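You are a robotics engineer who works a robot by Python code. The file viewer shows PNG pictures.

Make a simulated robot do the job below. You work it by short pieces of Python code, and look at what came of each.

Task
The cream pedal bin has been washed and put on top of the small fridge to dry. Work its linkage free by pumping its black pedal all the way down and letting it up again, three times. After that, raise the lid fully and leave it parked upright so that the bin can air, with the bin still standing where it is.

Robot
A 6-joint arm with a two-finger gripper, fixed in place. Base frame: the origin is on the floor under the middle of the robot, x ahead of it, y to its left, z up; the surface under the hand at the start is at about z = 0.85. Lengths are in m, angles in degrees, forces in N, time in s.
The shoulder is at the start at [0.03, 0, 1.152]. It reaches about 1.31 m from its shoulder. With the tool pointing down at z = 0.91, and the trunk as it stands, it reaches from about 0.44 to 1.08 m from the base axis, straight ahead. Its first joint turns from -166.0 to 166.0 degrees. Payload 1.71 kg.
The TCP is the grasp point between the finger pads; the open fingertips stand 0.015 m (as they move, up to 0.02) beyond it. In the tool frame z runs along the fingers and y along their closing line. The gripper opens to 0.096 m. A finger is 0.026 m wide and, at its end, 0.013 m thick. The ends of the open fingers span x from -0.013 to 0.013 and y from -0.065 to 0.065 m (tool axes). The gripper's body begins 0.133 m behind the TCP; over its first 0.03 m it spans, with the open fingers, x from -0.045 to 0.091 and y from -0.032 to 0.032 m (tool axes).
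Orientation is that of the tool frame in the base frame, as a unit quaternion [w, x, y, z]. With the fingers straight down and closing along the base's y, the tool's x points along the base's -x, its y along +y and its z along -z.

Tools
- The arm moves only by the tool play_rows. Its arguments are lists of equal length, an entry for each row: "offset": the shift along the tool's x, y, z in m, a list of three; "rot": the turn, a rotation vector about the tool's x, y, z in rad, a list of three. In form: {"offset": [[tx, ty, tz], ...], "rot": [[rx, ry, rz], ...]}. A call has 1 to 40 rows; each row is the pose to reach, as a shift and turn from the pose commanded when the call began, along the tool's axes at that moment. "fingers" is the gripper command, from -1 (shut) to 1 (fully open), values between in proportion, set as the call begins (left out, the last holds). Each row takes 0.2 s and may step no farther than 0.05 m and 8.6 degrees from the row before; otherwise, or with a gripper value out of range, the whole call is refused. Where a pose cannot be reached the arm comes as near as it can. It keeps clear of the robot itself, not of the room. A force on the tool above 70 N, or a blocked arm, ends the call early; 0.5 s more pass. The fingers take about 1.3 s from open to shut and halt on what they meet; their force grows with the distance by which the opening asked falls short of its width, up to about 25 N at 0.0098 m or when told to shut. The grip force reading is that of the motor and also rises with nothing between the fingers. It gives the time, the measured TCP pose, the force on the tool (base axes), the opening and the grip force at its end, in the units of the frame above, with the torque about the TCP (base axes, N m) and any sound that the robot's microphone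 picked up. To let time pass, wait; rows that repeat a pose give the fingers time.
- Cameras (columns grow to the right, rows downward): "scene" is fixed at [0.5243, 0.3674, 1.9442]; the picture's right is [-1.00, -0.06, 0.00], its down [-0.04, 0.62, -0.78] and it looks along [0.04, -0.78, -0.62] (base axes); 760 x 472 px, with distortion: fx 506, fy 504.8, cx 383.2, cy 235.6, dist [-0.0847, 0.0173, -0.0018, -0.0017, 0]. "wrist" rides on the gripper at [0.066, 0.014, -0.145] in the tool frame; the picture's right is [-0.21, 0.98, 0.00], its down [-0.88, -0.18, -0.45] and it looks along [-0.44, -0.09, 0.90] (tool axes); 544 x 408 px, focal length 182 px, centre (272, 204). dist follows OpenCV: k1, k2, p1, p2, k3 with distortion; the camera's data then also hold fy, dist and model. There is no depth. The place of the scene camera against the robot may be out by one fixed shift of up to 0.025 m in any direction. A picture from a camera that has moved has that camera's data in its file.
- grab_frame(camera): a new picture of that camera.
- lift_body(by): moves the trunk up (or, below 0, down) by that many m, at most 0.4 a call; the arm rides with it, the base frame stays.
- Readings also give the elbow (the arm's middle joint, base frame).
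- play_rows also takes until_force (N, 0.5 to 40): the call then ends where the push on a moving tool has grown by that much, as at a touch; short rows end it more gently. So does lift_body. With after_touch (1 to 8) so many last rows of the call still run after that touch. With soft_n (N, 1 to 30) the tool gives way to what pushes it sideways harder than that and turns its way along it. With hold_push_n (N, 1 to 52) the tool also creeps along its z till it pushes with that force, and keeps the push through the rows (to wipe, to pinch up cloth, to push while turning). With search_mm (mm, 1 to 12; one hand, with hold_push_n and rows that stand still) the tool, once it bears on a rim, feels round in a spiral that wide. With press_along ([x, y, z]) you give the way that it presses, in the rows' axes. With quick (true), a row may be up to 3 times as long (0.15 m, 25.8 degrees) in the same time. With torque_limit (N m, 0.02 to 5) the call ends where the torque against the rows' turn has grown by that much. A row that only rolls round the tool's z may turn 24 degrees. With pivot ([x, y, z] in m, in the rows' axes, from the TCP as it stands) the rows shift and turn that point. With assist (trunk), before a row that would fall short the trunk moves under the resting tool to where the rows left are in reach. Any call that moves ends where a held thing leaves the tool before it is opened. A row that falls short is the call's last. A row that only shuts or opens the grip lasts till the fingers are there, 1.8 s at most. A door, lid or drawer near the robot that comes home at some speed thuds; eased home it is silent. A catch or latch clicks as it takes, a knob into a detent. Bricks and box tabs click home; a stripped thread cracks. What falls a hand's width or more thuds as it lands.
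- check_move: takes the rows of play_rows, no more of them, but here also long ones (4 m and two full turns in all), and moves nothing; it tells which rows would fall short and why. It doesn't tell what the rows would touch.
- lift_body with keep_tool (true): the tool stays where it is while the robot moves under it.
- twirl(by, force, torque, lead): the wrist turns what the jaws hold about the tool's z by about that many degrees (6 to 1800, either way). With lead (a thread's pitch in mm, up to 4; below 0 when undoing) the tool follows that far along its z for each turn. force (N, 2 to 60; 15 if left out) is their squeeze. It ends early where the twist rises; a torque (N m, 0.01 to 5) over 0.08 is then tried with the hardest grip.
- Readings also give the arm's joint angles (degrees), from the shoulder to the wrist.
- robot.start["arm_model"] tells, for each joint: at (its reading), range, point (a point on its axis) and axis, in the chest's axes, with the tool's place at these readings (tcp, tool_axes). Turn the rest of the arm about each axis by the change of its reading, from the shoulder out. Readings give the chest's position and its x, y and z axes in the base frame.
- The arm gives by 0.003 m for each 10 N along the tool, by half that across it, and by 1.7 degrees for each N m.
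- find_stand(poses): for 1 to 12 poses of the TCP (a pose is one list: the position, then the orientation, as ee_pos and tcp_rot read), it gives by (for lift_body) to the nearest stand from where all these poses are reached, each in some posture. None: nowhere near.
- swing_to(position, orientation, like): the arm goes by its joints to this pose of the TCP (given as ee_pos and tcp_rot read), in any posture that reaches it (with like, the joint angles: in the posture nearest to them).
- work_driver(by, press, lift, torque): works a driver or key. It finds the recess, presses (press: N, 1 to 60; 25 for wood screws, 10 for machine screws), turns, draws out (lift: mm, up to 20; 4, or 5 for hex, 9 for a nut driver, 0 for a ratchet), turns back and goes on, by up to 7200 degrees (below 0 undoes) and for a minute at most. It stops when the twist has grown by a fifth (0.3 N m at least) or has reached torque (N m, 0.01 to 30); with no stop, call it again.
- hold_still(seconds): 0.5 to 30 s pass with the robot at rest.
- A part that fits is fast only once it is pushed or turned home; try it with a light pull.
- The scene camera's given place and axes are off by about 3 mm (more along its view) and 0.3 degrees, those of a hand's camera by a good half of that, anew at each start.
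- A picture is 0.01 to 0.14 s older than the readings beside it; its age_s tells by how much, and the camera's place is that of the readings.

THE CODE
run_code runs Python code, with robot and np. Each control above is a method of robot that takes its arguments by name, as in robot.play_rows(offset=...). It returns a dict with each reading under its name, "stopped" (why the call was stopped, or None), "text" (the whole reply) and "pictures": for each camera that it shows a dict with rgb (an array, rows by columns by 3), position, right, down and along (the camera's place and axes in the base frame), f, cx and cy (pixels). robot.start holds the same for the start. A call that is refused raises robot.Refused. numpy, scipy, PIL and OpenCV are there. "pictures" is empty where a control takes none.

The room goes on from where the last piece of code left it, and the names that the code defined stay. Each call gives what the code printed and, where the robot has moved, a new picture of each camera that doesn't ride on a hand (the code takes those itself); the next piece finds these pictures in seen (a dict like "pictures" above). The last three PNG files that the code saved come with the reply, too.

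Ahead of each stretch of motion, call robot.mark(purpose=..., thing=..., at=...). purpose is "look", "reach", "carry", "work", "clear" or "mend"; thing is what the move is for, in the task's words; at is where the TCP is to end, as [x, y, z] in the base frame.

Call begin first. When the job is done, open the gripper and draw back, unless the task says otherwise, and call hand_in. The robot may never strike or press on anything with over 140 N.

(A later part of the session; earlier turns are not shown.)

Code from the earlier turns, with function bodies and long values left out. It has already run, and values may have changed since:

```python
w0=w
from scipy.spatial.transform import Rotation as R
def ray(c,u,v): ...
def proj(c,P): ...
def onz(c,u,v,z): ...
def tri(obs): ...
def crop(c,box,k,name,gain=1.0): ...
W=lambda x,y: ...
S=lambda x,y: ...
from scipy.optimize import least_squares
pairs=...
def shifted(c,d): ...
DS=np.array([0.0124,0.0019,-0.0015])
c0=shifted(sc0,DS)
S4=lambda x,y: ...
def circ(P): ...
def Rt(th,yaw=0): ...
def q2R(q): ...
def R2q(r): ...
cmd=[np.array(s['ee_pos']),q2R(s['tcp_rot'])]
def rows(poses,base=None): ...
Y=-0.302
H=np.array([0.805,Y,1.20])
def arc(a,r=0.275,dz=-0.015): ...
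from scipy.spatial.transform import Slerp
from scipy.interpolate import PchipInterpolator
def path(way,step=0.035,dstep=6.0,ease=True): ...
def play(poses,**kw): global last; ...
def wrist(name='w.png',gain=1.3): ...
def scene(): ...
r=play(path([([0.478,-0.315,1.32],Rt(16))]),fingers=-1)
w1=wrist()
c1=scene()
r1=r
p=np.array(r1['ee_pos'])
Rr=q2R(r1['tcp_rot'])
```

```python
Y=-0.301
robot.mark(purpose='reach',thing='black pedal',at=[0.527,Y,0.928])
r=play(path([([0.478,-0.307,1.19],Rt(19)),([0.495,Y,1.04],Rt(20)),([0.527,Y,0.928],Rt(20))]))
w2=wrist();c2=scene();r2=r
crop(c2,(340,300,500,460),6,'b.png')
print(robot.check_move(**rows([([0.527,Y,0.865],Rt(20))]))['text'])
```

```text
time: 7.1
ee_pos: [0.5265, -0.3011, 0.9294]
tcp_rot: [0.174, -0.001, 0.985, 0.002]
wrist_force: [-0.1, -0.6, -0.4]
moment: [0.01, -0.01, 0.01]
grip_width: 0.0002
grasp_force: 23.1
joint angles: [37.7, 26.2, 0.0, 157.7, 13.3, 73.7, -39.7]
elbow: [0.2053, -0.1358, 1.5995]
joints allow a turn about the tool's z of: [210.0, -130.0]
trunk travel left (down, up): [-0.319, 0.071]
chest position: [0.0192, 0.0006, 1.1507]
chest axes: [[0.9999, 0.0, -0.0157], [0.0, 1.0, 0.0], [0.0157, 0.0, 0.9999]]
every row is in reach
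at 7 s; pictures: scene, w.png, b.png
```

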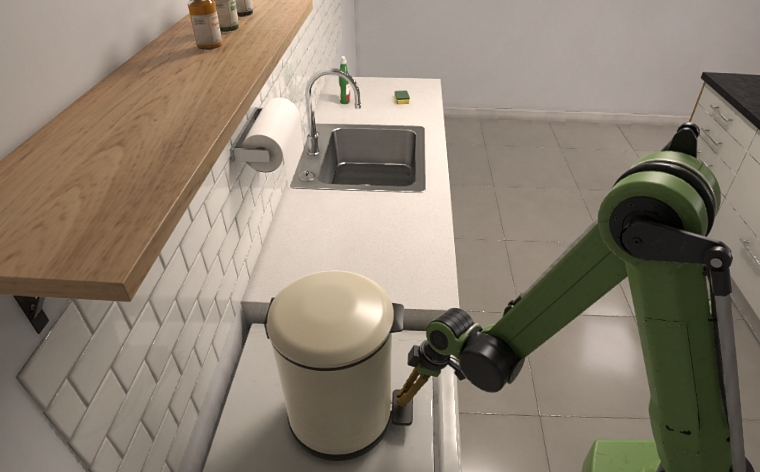

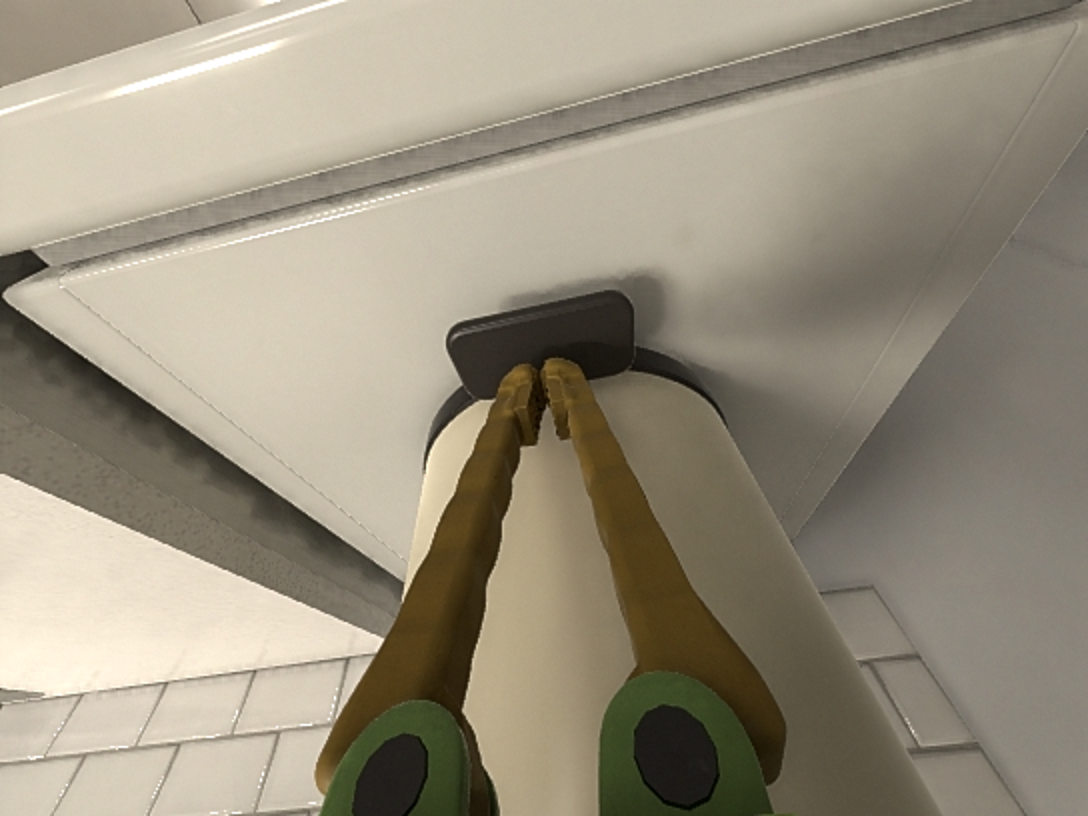

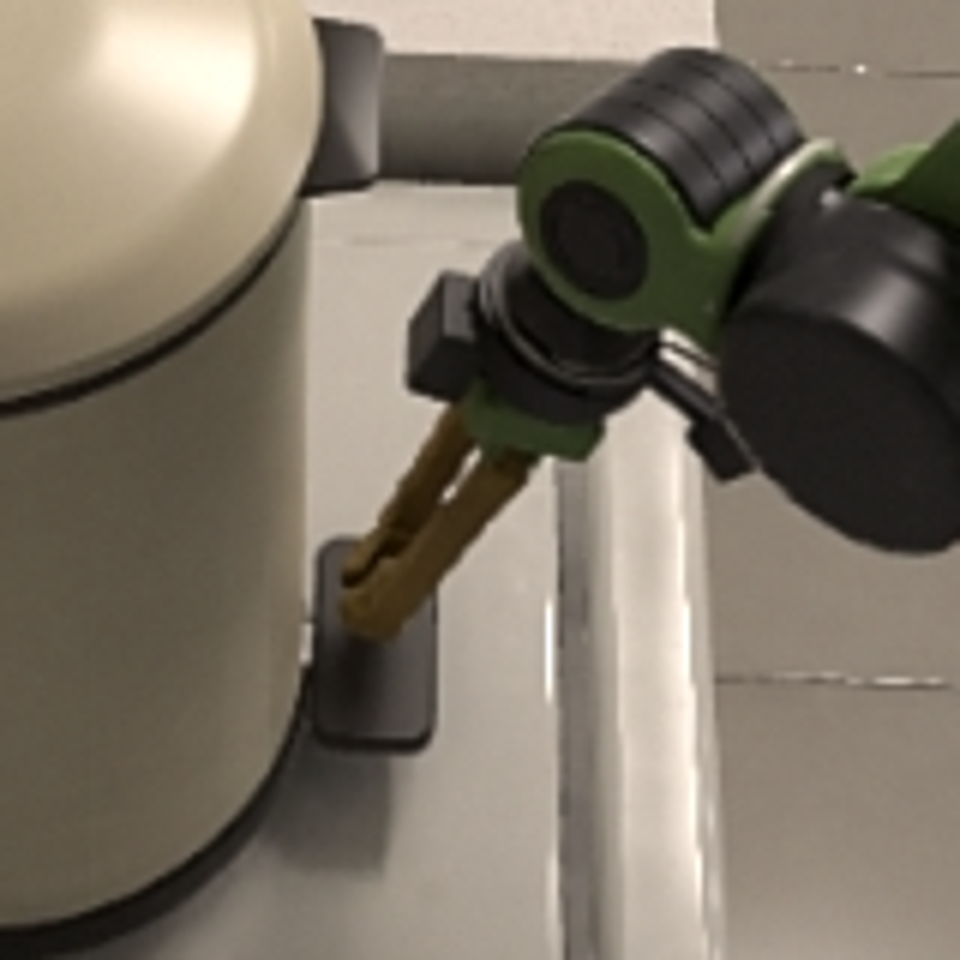

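```python
for n,a,k in [('f-',(441,334),'pf-'),('f+',(632,288),'pf+'),('r+',(637,368),'pr+'),('r-',(471,403),'pr-')]:
    print(n,tri([(w2,a[0]/2,a[1]/2),(c0,*pairs[k][1][1:])]))
robot.mark(purpose='work',thing='black pedal',at=[0.527,Y,0.88])
r=play([([0.527,Y,z],Rt(20)) for z in np.linspace(0.924,0.896,8)],until_force=22)
w3=wrist();c3=scene()
crop(c3,(220,170,500,472),3,'b.png')
```

```text
f- (array([ 0.5045, -0.3437,  0.8997]), [0.0018, 0.0018])
f+ (array([ 0.5036, -0.2547,  0.898 ]), [0.0019, 0.0019])
r+ (array([ 0.5506, -0.2533,  0.8986]), [0.0021, 0.0021])
r- (array([ 0.5535, -0.3459,  0.8958]), [0.0006, 0.0006])
time: 9.2
ee_pos: [0.5261, -0.3024, 0.9022]
tcp_rot: [0.176, 0.0, 0.984, 0.002]
wrist_force: [2.3, 3.0, 12.0]
moment: [0.05, 0.0, 0.0]
grip_width: 0.0002
grasp_force: 20.0
joint angles: [37.7, 30.4, 0.0, 161.9, 13.4, 73.6, -39.7]
elbow: [0.2289, -0.1543, 1.5835]
joints allow a turn about the tool's z of: [210.0, -130.0]
trunk travel left (down, up): [-0.319, 0.071]
chest position: [0.0188, 0.0009, 1.1506]
chest axes: [[0.9999, 0.0, -0.0153], [0.0, 1.0, -0.0003], [0.0153, 0.0003, 0.9999]]
at 9 s; pictures: scene, w.png, b.png
```

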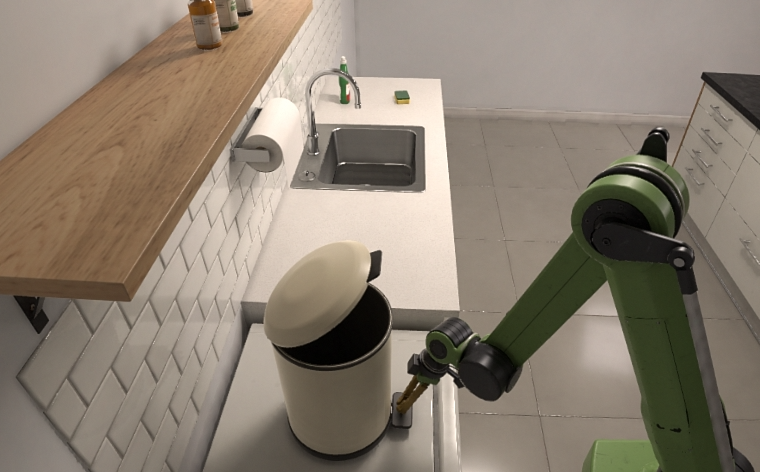

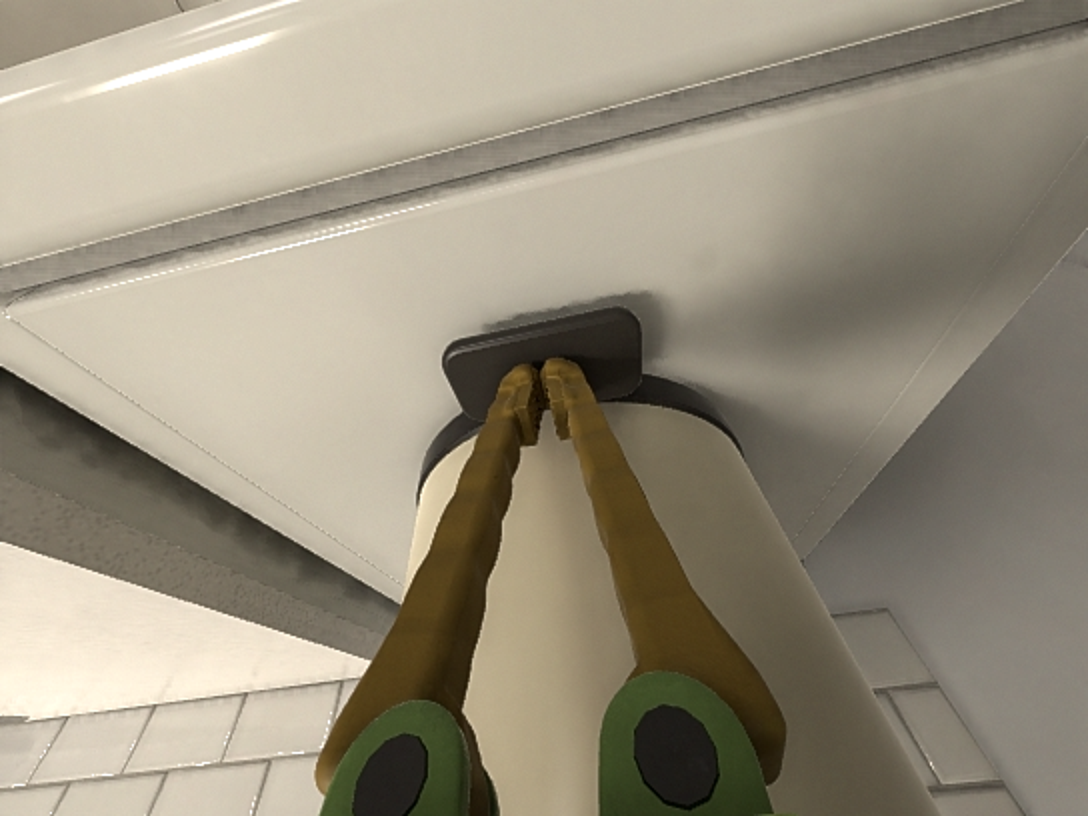

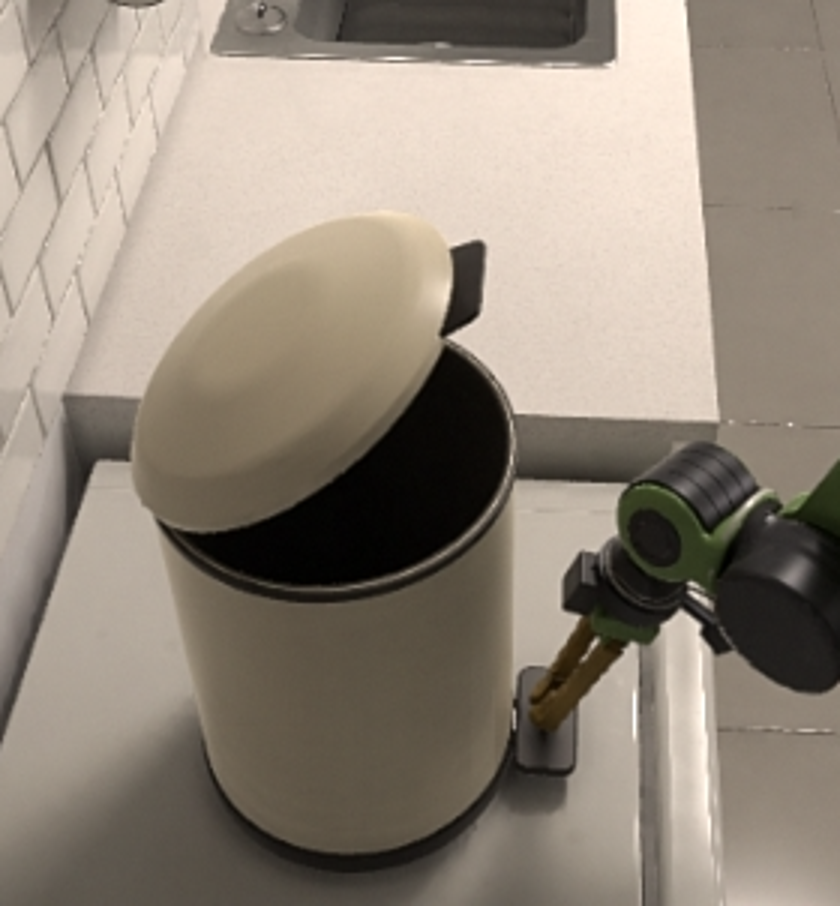

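```python
r=play([([0.528,Y,z],Rt(20)) for z in np.linspace(0.893,0.866,10)],until_force=10)
print(r['stopped'])
w4=wrist();c4=scene()
crop(c4,(200,140,500,472),3,'b.png')
```

```text
time: 11.2
ee_pos: [0.5284, -0.3004, 0.8869]
tcp_rot: [0.173, 0.0, 0.985, 0.0]
wrist_force: [-2.0, -0.5, 2.6]
moment: [-0.04, 0.04, -0.01]
grip_width: 0.0002
grasp_force: 20.8
joint angles: [37.4, 32.4, 0.0, 163.7, 13.1, 73.7, -39.4]
elbow: [0.2435, -0.1598, 1.5731]
joints allow a turn about the tool's z of: [210.0, -130.0]
trunk travel left (down, up): [-0.319, 0.071]
chest position: [0.0189, 0.0006, 1.1506]
chest axes: [[0.9999, 0.0, -0.0155], [0.0, 1.0, 0.0], [0.0155, 0.0, 0.9999]]
heard: click
stopped in row 7: the force on the tool changed by as much as was asked; the commanded pose now lies on the row's line, as far along as the tool got
stopped in row 7: the force on the tool changed by as much as was asked; the commanded pose now lies on the row's line, as far along as the tool got
at 11 s; pictures: scene, w.png, b.png
```

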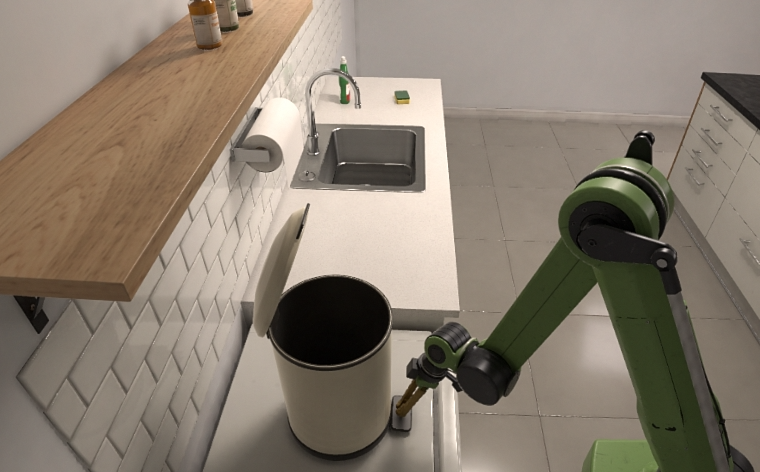

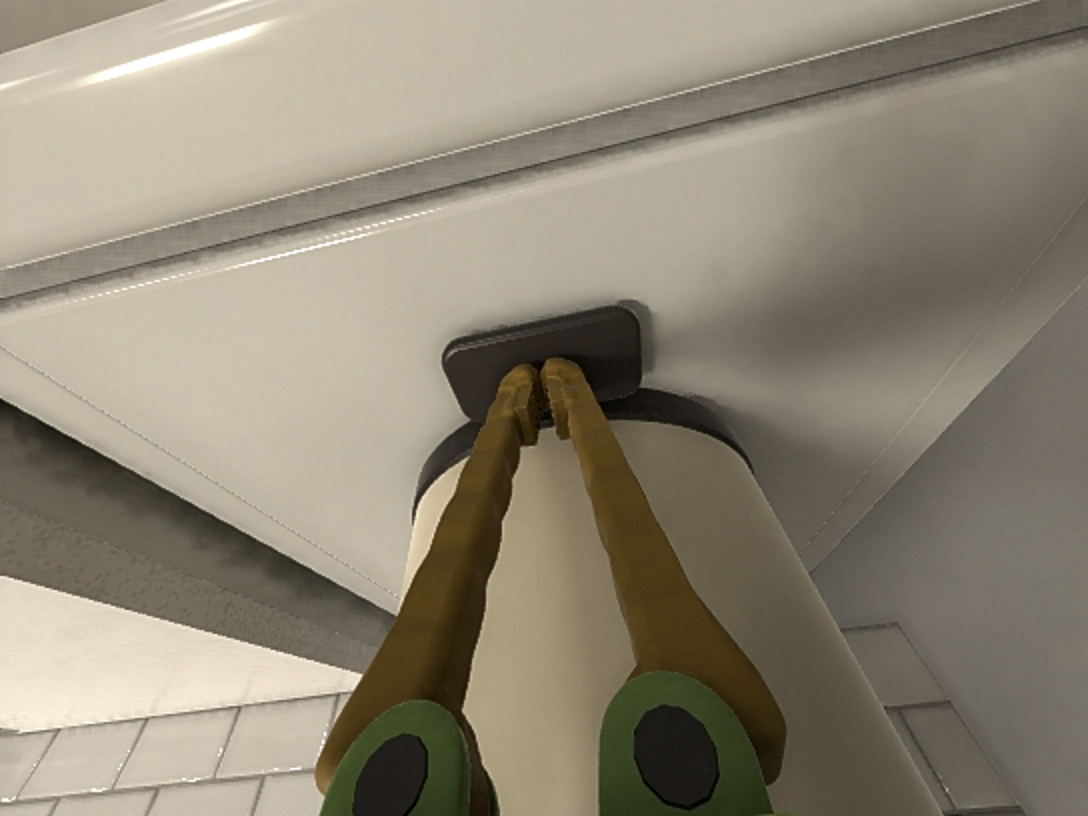

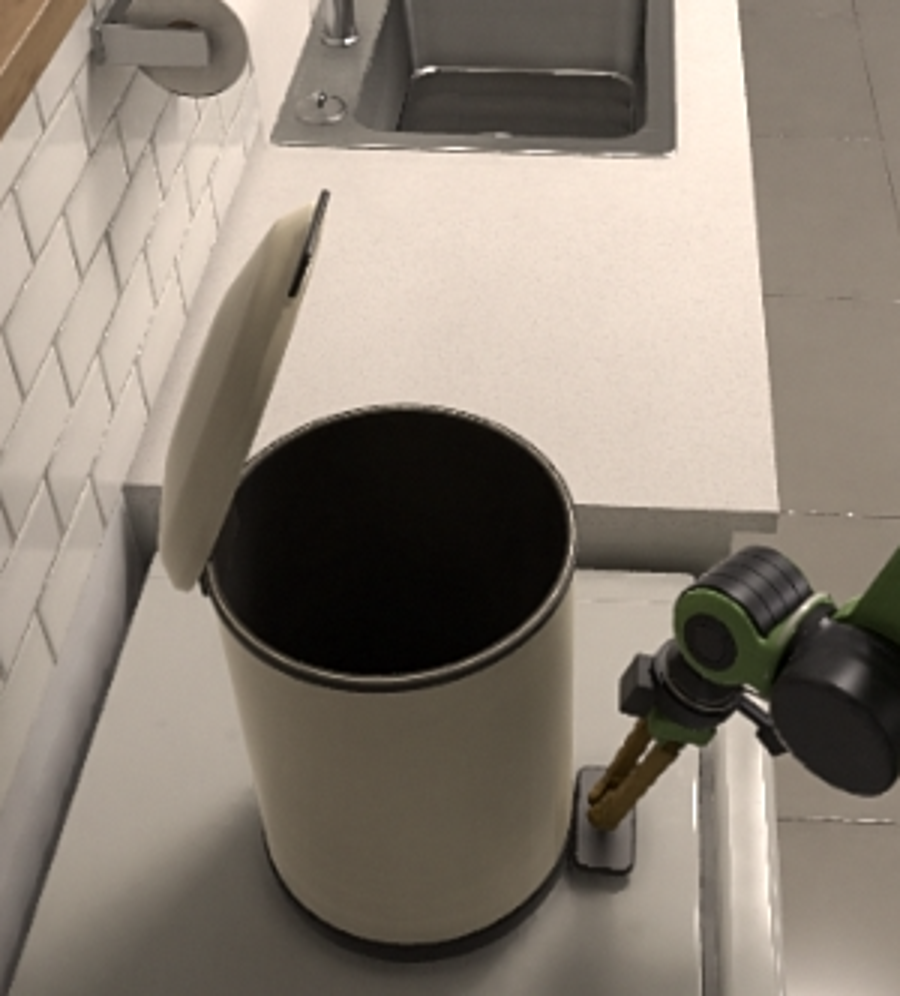

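```python
cmd[:]=[np.array([0.528,Y,0.8855]),Rt(20)]
r=play([([0.528,Y,z],Rt(20)) for z in [0.882,0.878]])
w5=wrist();c5=scene()
crop(c5,(240,190,340,350),6,'b.png')
```

```text
time: 11.8
ee_pos: [0.5273, -0.302, 0.8859]
tcp_rot: [0.176, -0.001, 0.984, 0.001]
wrist_force: [3.9, 0.7, 29.8]
moment: [0.03, -0.06, -0.01]
grip_width: 0.0002
grasp_force: 19.8
joint angles: [37.6, 32.7, 0.0, 164.0, 13.4, 73.5, -39.6]
elbow: [0.2441, -0.1636, 1.5745]
joints allow a turn about the tool's z of: [210.0, -130.0]
trunk travel left (down, up): [-0.319, 0.071]
chest position: [0.0163, 0.0006, 1.152]
chest axes: [[0.9999, 0.0, -0.015], [0.0, 1.0, -0.0005], [0.015, 0.0005, 0.9999]]
at 12 s; pictures: scene, w.png, b.png
```

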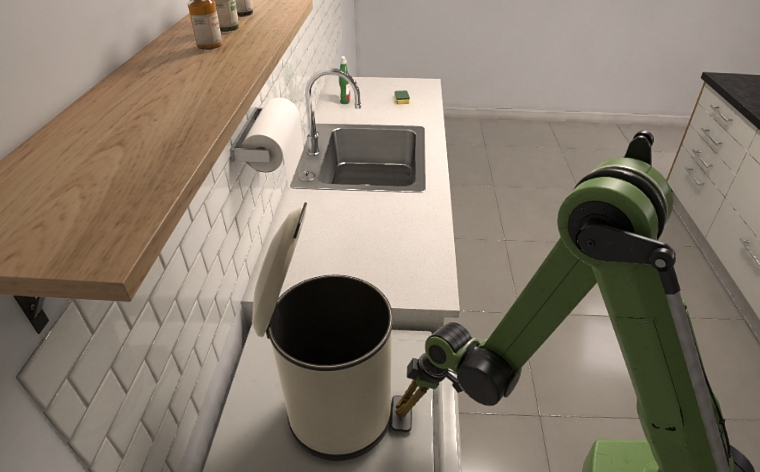

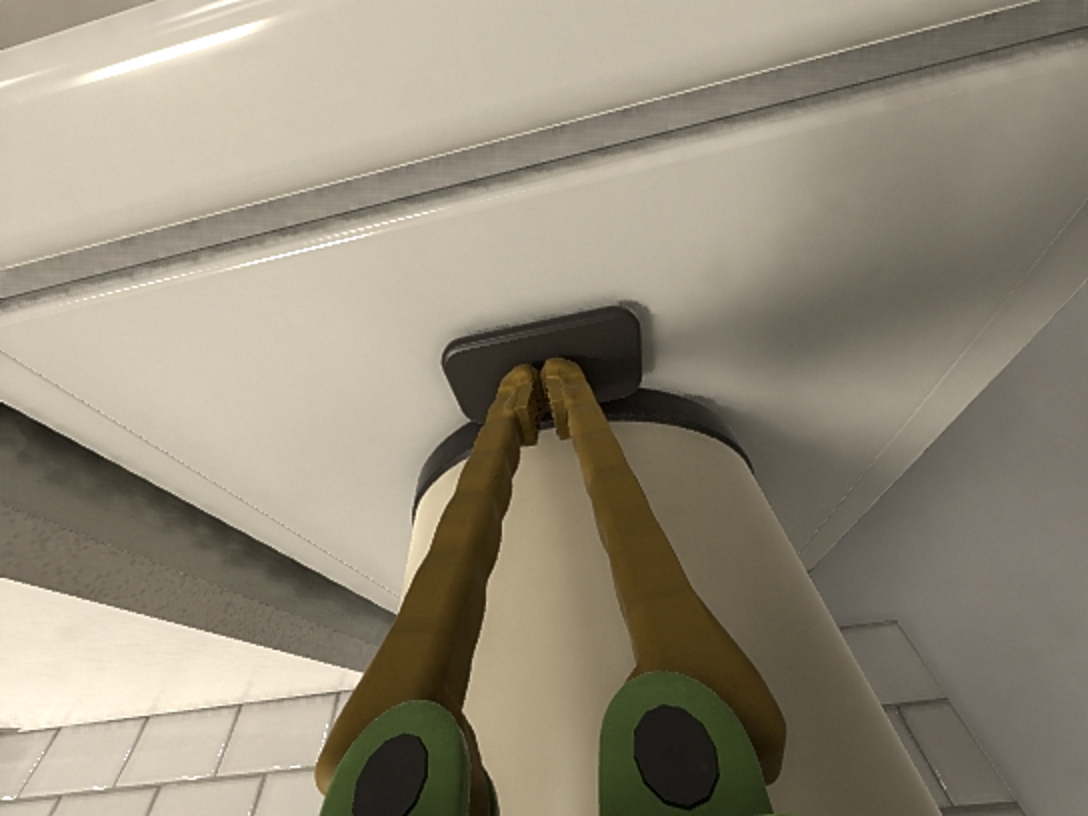

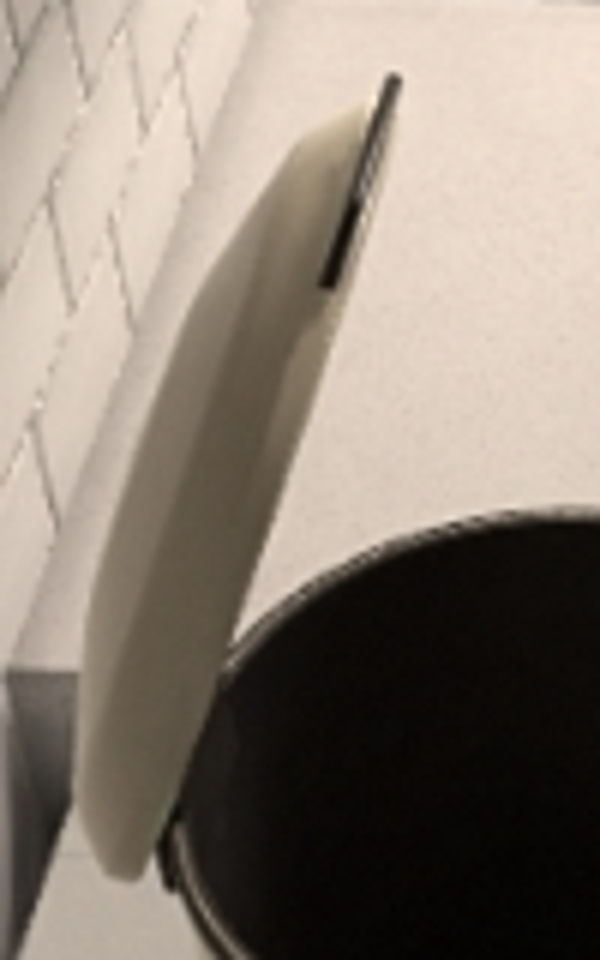

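```python
def stroke(z0,z1,n):
    return [([0.528-0.001*(z-0.88)/0.044,Y,z],Rt(20)) for z in np.linspace(z0,z1,n+1)[1:]]
robot.mark(purpose='work',thing='black pedal',at=[0.527,Y,0.923])
r=play(stroke(0.878,0.923,9))
w6=wrist();c6=scene()
crop(c6,(220,170,500,472),3,'b.png')
```

```text
time: 14.0
ee_pos: [0.5272, -0.3017, 0.9244]
tcp_rot: [0.174, -0.001, 0.985, 0.001]
wrist_force: [0.4, 1.6, -0.4]
moment: [0.0, -0.02, 0.01]
grip_width: 0.0002
grasp_force: 23.7
joint angles: [37.6, 27.0, 0.0, 158.4, 13.3, 73.7, -39.6]
elbow: [0.209, -0.1383, 1.5963]
joints allow a turn about the tool's z of: [210.0, -130.0]
trunk travel left (down, up): [-0.319, 0.071]
chest position: [0.0191, -0.0002, 1.152]
chest axes: [[0.9999, 0.0, -0.0156], [0.0, 1.0, 0.0], [0.0156, 0.0, 0.9999]]
heard: thud
at 14 s; pictures: scene, w.png, b.png
```

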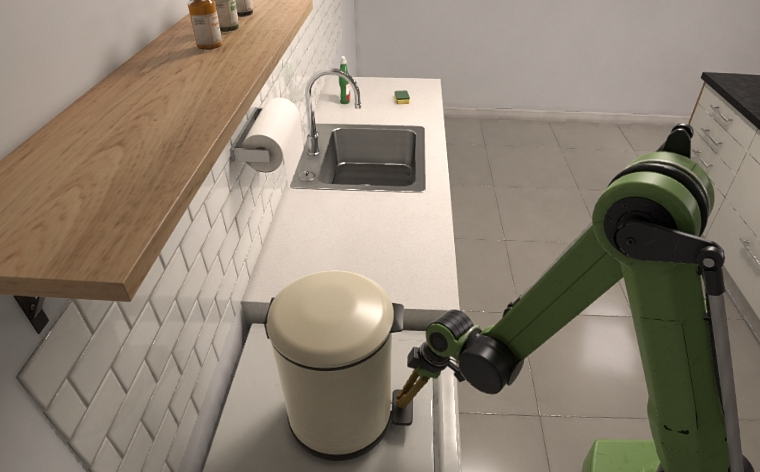

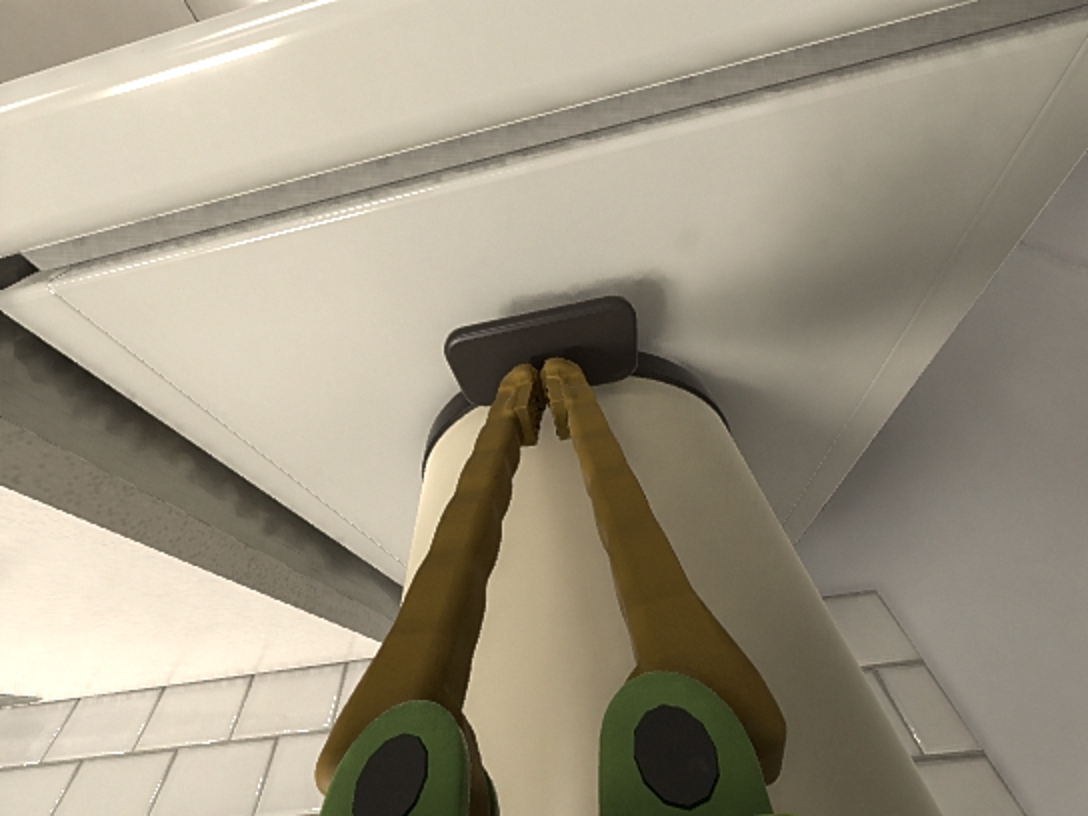

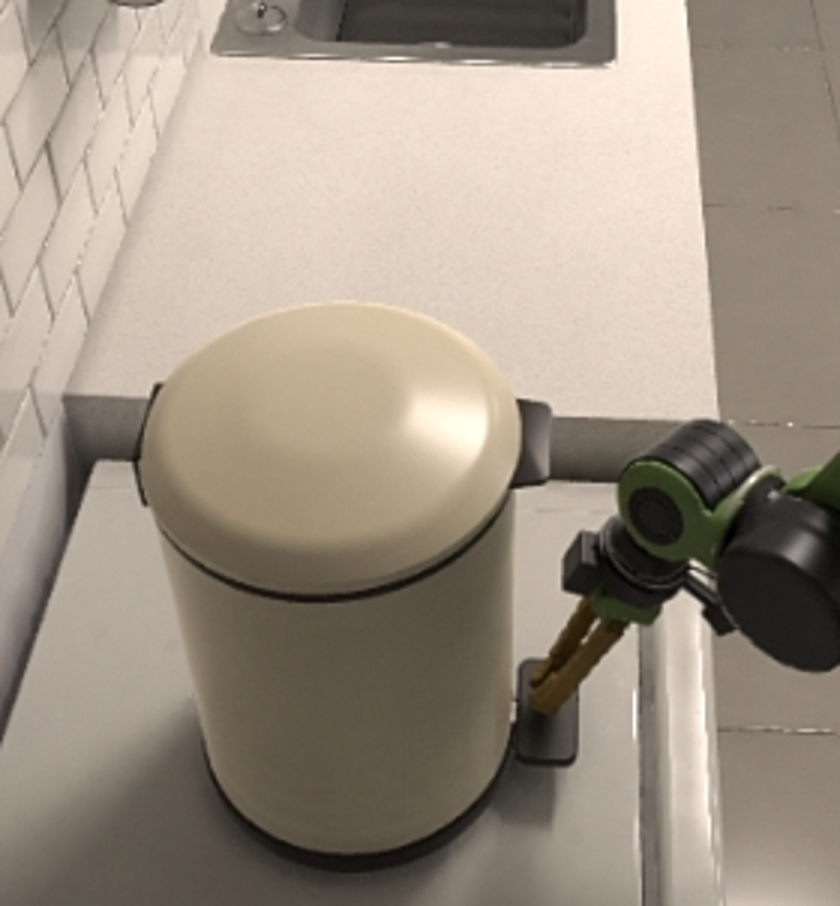

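```python
def pump(tag):
    robot.mark(purpose='work',thing='black pedal',at=[0.528,Y,0.886])
    r=play(stroke(0.923,0.887,7)+stroke(0.887,0.880,2))
    c=scene();crop(c,(220,170,500,472),2,tag+'_down.png')
    if r['stopped']: return
    robot.mark(purpose='work',thing='black pedal',at=[0.527,Y,0.923])
    r=play(stroke(0.880,0.902,5)+stroke(0.902,0.907,2)+stroke(0.907,0.917,8)+stroke(0.917,0.923,2))
pump('p2')
```

```text
time: 16.1
ee_pos: [0.5275, -0.302, 0.8876]
tcp_rot: [0.175, 0.0, 0.985, -0.001]
wrist_force: [0.5, -1.8, 17.7]
moment: [-0.04, -0.02, 0.03]
grip_width: 0.0002
grasp_force: 20.0
joint angles: [37.5, 32.6, 0.0, 164.0, 13.1, 73.4, -39.5]
elbow: [0.2399, -0.1619, 1.5717]
joints allow a turn about the tool's z of: [210.0, -130.0]
trunk travel left (down, up): [-0.319, 0.071]
chest position: [0.0172, 0.0004, 1.1519]
chest axes: [[0.9999, 0.0, -0.0149], [0.0, 1.0, -0.0003], [0.0149, 0.0003, 0.9999]]
heard: click
time: 19.8
ee_pos: [0.528, -0.3019, 0.9232]
tcp_rot: [0.175, 0.0, 0.985, -0.001]
wrist_force: [-0.6, 0.3, 0.4]
moment: [0.03, -0.04, -0.03]
grip_width: 0.0002
grasp_force: 23.6
joint angles: [37.6, 27.0, 0.0, 158.4, 13.2, 73.5, -39.6]
elbow: [0.2093, -0.1398, 1.5958]
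joints allow a turn about the tool's z of: [210.0, -130.0]
trunk travel left (down, up): [-0.319, 0.071]
chest position: [0.0181, 0.0011, 1.1513]
chest axes: [[0.9999, 0.0, -0.0156], [0.0, 1.0, 0.0001], [0.0156, -0.0001, 0.9999]]
heard: thud
at 20 s; pictures: scene, p2_down.png
```

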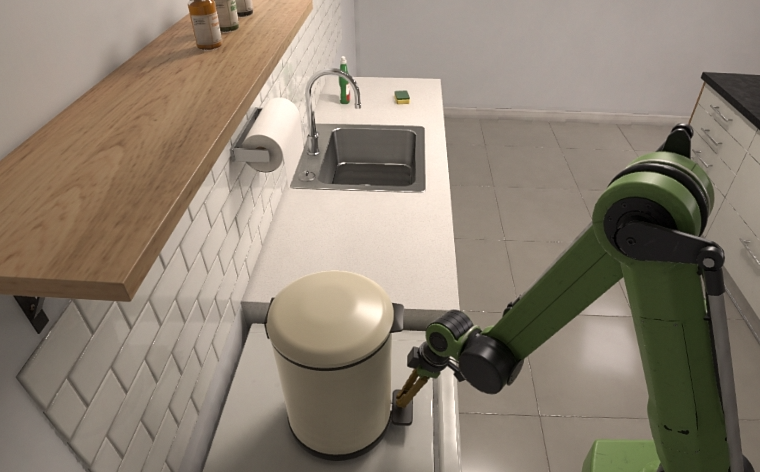

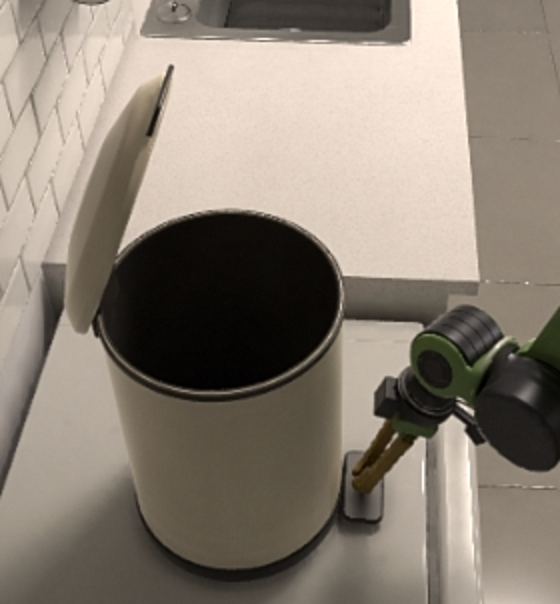

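```python
robot.mark(purpose='work',thing='black pedal',at=[0.528,Y,0.886])
r=play(stroke(0.923,0.887,7)+stroke(0.887,0.8795,2))
c=scene();crop(c,(220,170,500,472),2,'p3_down.png');c7=c
if not r['stopped']:
    robot.mark(purpose='work',thing='black pedal',at=[0.527,Y,0.923])
    r=play(stroke(0.8795,0.901,5)+stroke(0.901,0.906,2)+stroke(0.906,0.918,11)+stroke(0.918,0.923,2))
c8=scene()
```

```text
time: 21.8
ee_pos: [0.5288, -0.3021, 0.8858]
tcp_rot: [0.175, 0.0, 0.985, -0.001]
wrist_force: [-0.4, -2.3, 21.5]
moment: [-0.04, 0.01, -0.02]
grip_width: 0.0002
grasp_force: 19.9
joint angles: [37.4, 32.6, 0.0, 164.0, 13.1, 73.4, -39.4]
elbow: [0.2466, -0.1652, 1.572]
joints allow a turn about the tool's z of: [210.0, -130.0]
trunk travel left (down, up): [-0.319, 0.071]
chest position: [0.0174, -0.0001, 1.1507]
chest axes: [[0.9999, 0.0, -0.015], [0.0, 1.0, -0.0003], [0.015, 0.0003, 0.9999]]
heard: click
time: 26.1
ee_pos: [0.527, -0.3027, 0.9234]
tcp_rot: [0.175, 0.0, 0.985, -0.001]
wrist_force: [0.3, 0.2, 0.2]
moment: [0.01, 0.02, -0.04]
grip_width: 0.0002
grasp_force: 23.7
joint angles: [37.6, 27.0, 0.0, 158.5, 13.2, 73.5, -39.6]
elbow: [0.2109, -0.1386, 1.5939]
joints allow a turn about the tool's z of: [210.0, -130.0]
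trunk travel left (down, up): [-0.319, 0.071]
chest position: [0.0178, -0.0006, 1.1508]
chest axes: [[0.9999, 0.0, -0.0155], [0.0, 1.0, 0.0], [0.0155, 0.0, 0.9999]]
heard: thud
at 26 s; pictures: scene, p3_down.png
```

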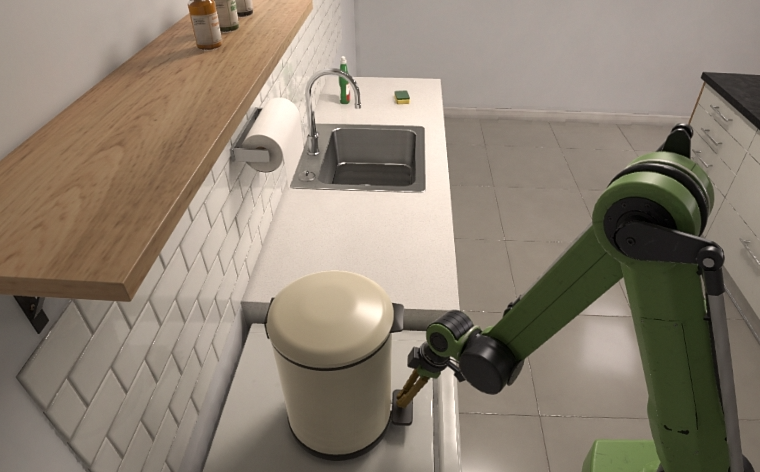

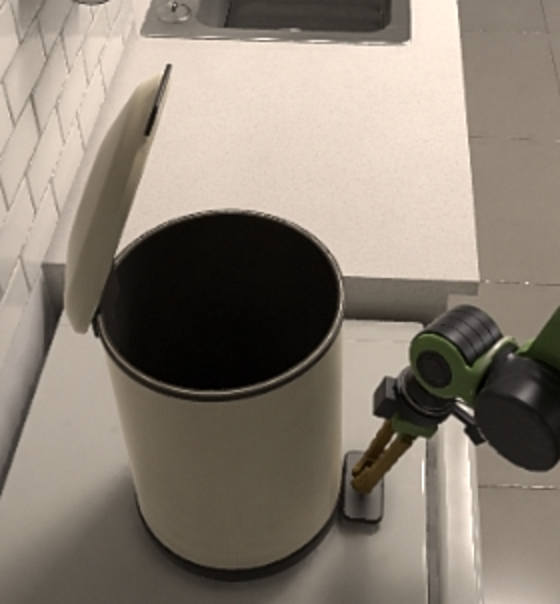

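```python
def ony(c,u,v,y):
    o,d=ray(c,u,v);return o+d*(y-o[1])/d[1]
Pm=[ony(c0,*S(308,138)[1:],-0.334),ony(c0,220+486/3,170+240/3,-0.334),ony(c0,240+397/6,190+73/6,-0.334)]
Pp=[ony(c0,*S(300,315)[1:],-0.267),ony(c0,220+481/3,170+312/3,-0.267),ony(c0,240+358/6,190+200/6,-0.267)]
for P in (Pm,Pp):
    P=np.array(P);print(P.round(4))
    Q=P[:,[0,2]]
    f=least_squares(lambda q:np.linalg.norm(Q-q[:2],axis=1)-q[2],[0.8,1.2,0.27]);print(f.x)
    print(np.linalg.norm(Q-[0.80,1.205],axis=1),np.degrees(np.arctan2(Q[:,1]-1.205,0.80-Q[:,0])))
crop(c3,(350,235,410,300),14,'a.png',1.3)
crop(c5,(280,195,325,250),16,'b.png',1.2)
crop(c5,(245,280,300,350),14,'c.png',1.5)
```

```text
[[ 0.5352 -0.334   1.2074]
 [ 0.579  -0.334   1.3485]
 [ 0.7088 -0.334   1.4494]]
[0.79558439 1.20392974 0.26036424]
[0.26476772 0.26346365 0.26086579] [ 0.51283805 32.99967401 69.54142448]
[[ 0.5357 -0.267   1.2082]
 [ 0.5779 -0.267   1.351 ]
 [ 0.7069 -0.267   1.4546]]
[0.79906742 1.20786455 0.26338663]
[0.26433858 0.26573265 0.26639645] [ 0.69796271 33.31782803 69.55208627]
at 26 s; pictures: a.png, b.png, c.png
```

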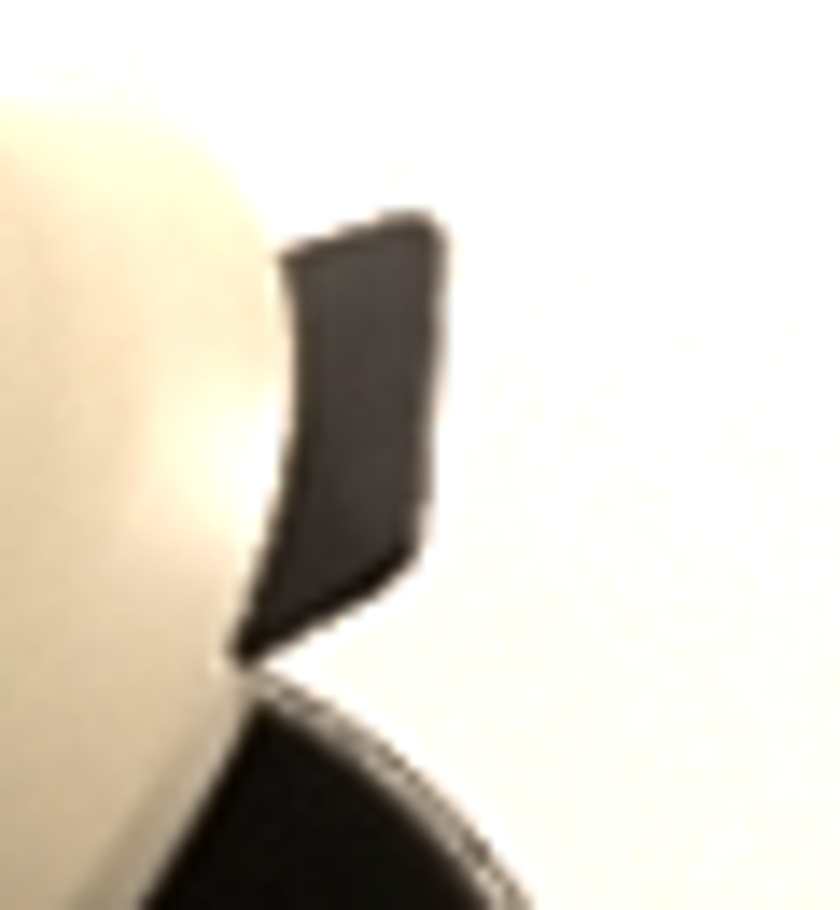

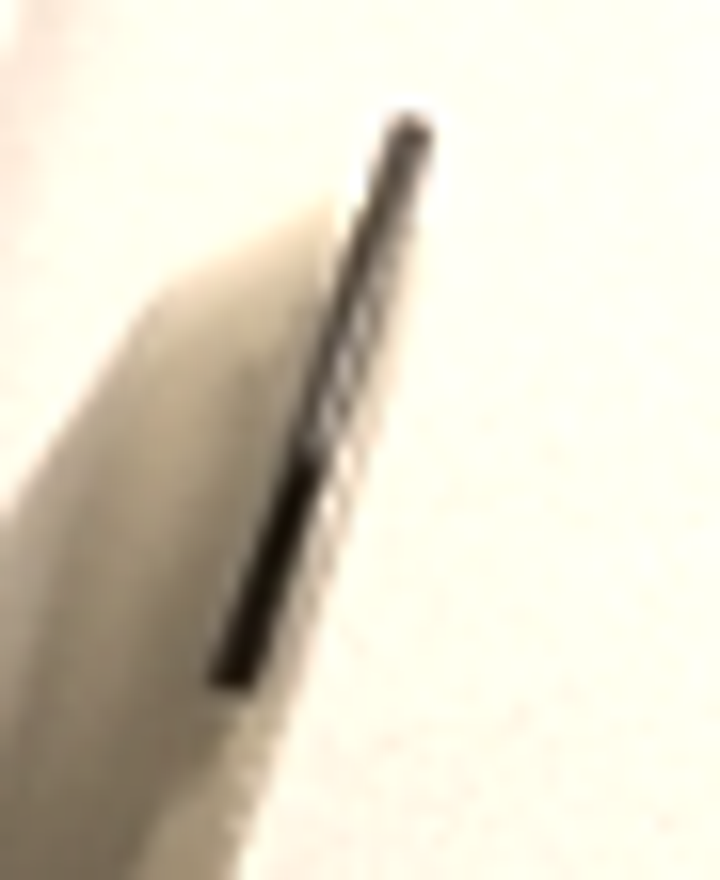

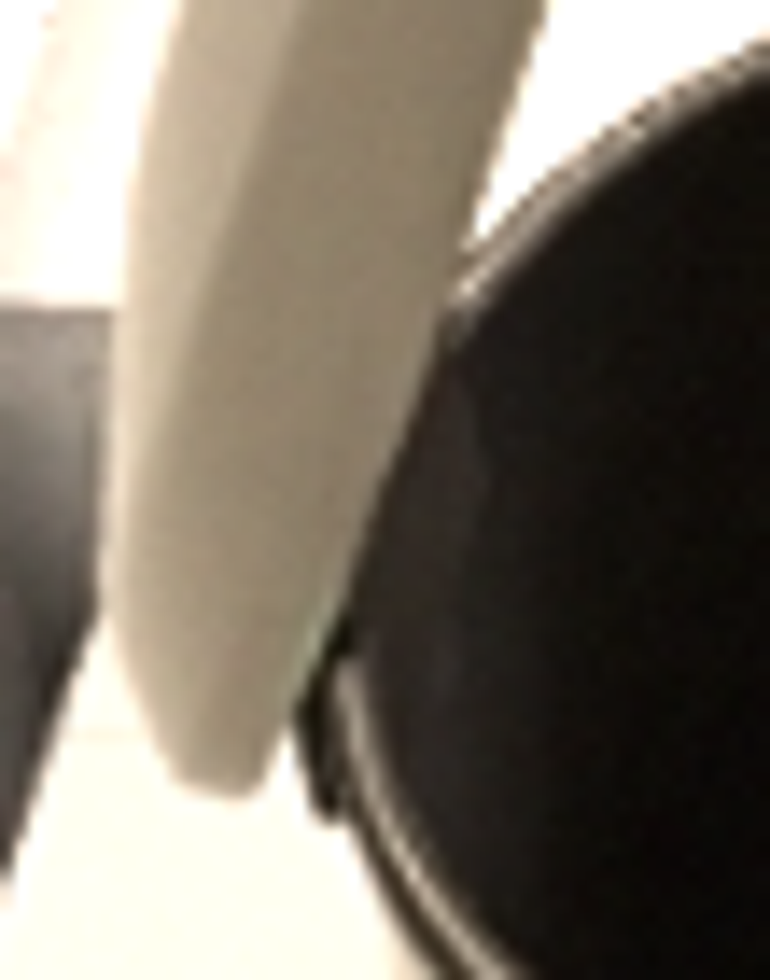

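```python
ps=path([([0.515,Y,1.04],Rt(58)),([0.529,Y,1.168],Rt(90))],dstep=5.5)
chk=robot.check_move(**rows(ps))['text'];print(len(ps),chk)
if chk.startswith('every'):
    robot.mark(purpose='reach',thing='lid',at=[0.529,Y,1.168])
    r=play(ps);r9=r
    w9=wrist();c9=scene()
    crop(c9,(350,270,480,370),8,'b.png')
```

```text
15 every row is in reach
time: 29.6
ee_pos: [0.5272, -0.3003, 1.1674]
tcp_rot: [0.706, 0.0, 0.708, 0.0]
wrist_force: [0.6, 0.3, 0.3]
moment: [0.01, -0.01, -0.03]
grip_width: 0.0002
grasp_force: 23.7
joint angles: [52.8, 20.1, 0.0, 166.6, 91.0, 52.8, -90.6]
elbow: [0.1354, -0.1353, 1.6215]
joints allow a turn about the tool's z of: [260.0, -80.0]
trunk travel left (down, up): [-0.319, 0.071]
chest position: [0.0178, -0.0005, 1.1508]
chest axes: [[0.9999, 0.0, -0.0155], [0.0, 1.0, -0.0002], [0.0155, 0.0002, 0.9999]]
at 30 s; pictures: scene, w.png, b.png
```

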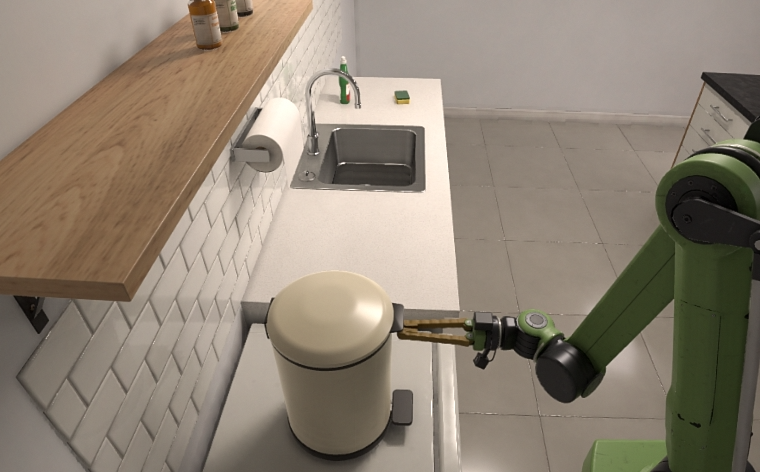

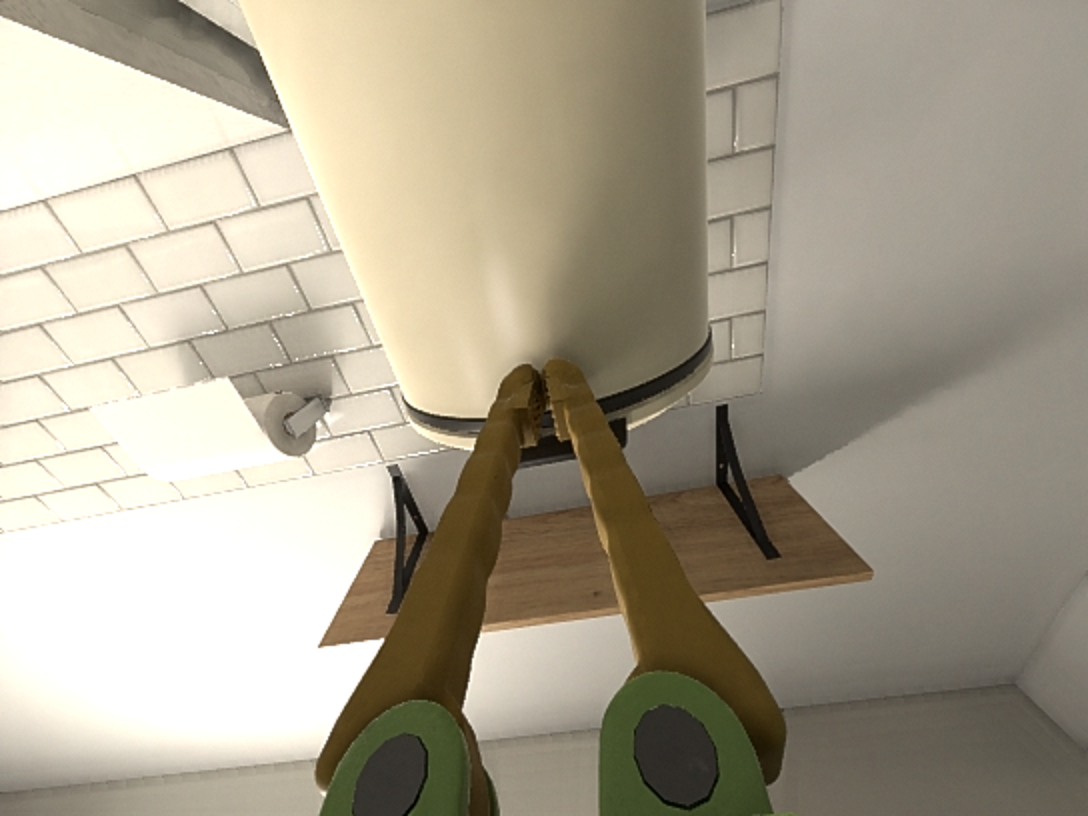

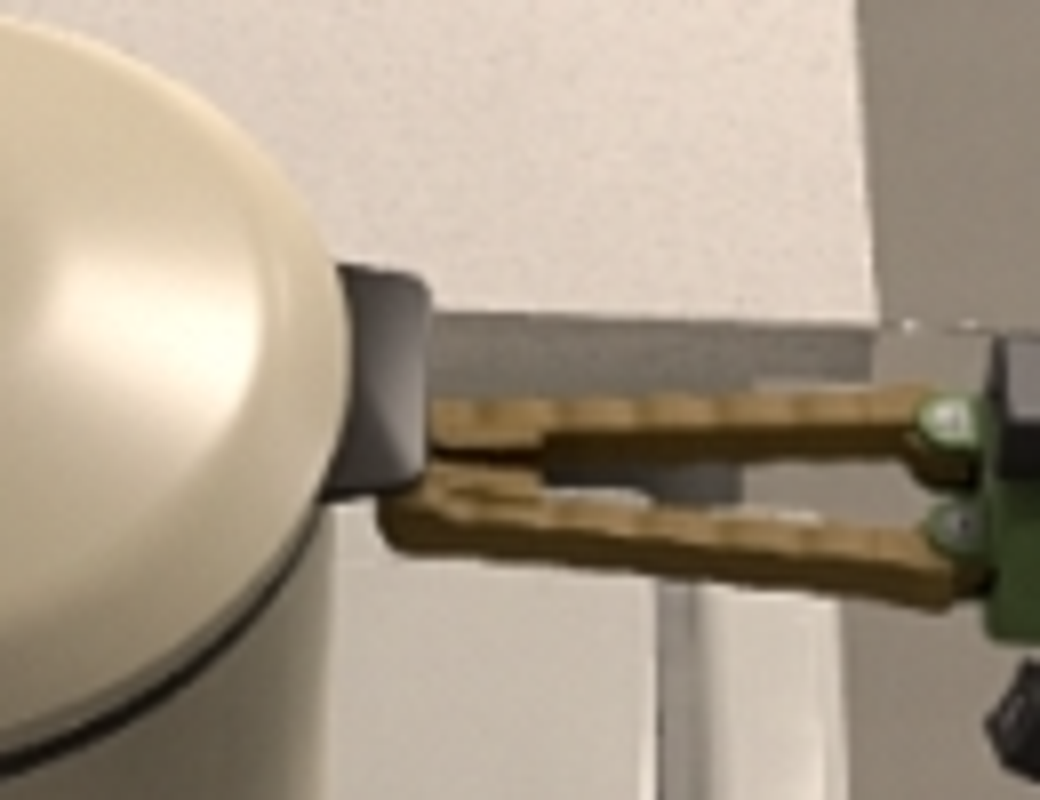

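```python
print(tri([(w9,628/2,444/2),(w1,613/2,344/2),(c0,*S(300,315)[1:])]))
H=np.array([0.798,Y,1.205])
def lidtcp(a,r=None):
    if r is None: r=0.251-0.003*min(max(a,0)/20,1)
    t=np.radians(a);n=-0.007
    return H+[-r*np.cos(t)+n*np.sin(t),0,r*np.sin(t)+n*np.cos(t)]-np.array([0.012,0,0.009])
angs=[-3,-1.5,0,1.5,3.5,6,9]+list(np.arange(12.5,58,4))+[59,60]
ps=[(lidtcp(a),Rt(90)) for a in angs]
ps[0]=(ps[0][0]-[0.002,0,0],Rt(90))
chk=robot.check_move(**rows(ps))['text'];print(len(ps),chk,ps[0][0],ps[2][0],ps[-1][0])
if chk.startswith('every'):
    robot.mark(purpose='work',thing='lid',at=lidtcp(60).tolist())
    r=play(ps);r10=r
    w10=wrist();c10=scene()
    crop(c10,(230,170,430,370),5,'b.png')
```

```text
(array([ 0.5352, -0.2664,  1.2051]), [0.0017, 0.0013, 0.0025])
21 every row is in reach [ 0.53371034 -0.301       1.17587327] [ 0.535 -0.301  1.189] [ 0.65593782 -0.301       1.4072743 ]
time: 34.9
ee_pos: [0.6558, -0.3012, 1.408]
tcp_rot: [0.707, -0.001, 0.707, 0.001]
wrist_force: [-1.2, -0.1, 1.1]
moment: [0.01, -0.02, -0.03]
grip_width: 0.0002
grasp_force: 23.8
joint angles: [40.6, -3.8, 0.0, 120.7, 91.3, 40.6, -91.0]
elbow: [0.0034, 0.0209, 1.6496]
joints allow a turn about the tool's z of: [260.0, -80.0]
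trunk travel left (down, up): [-0.319, 0.071]
chest position: [0.0177, -0.0006, 1.1508]
chest axes: [[0.9999, 0.0, -0.0155], [0.0, 1.0, 0.0], [0.0155, 0.0, 0.9999]]
at 35 s; pictures: scene, w.png, b.png
```

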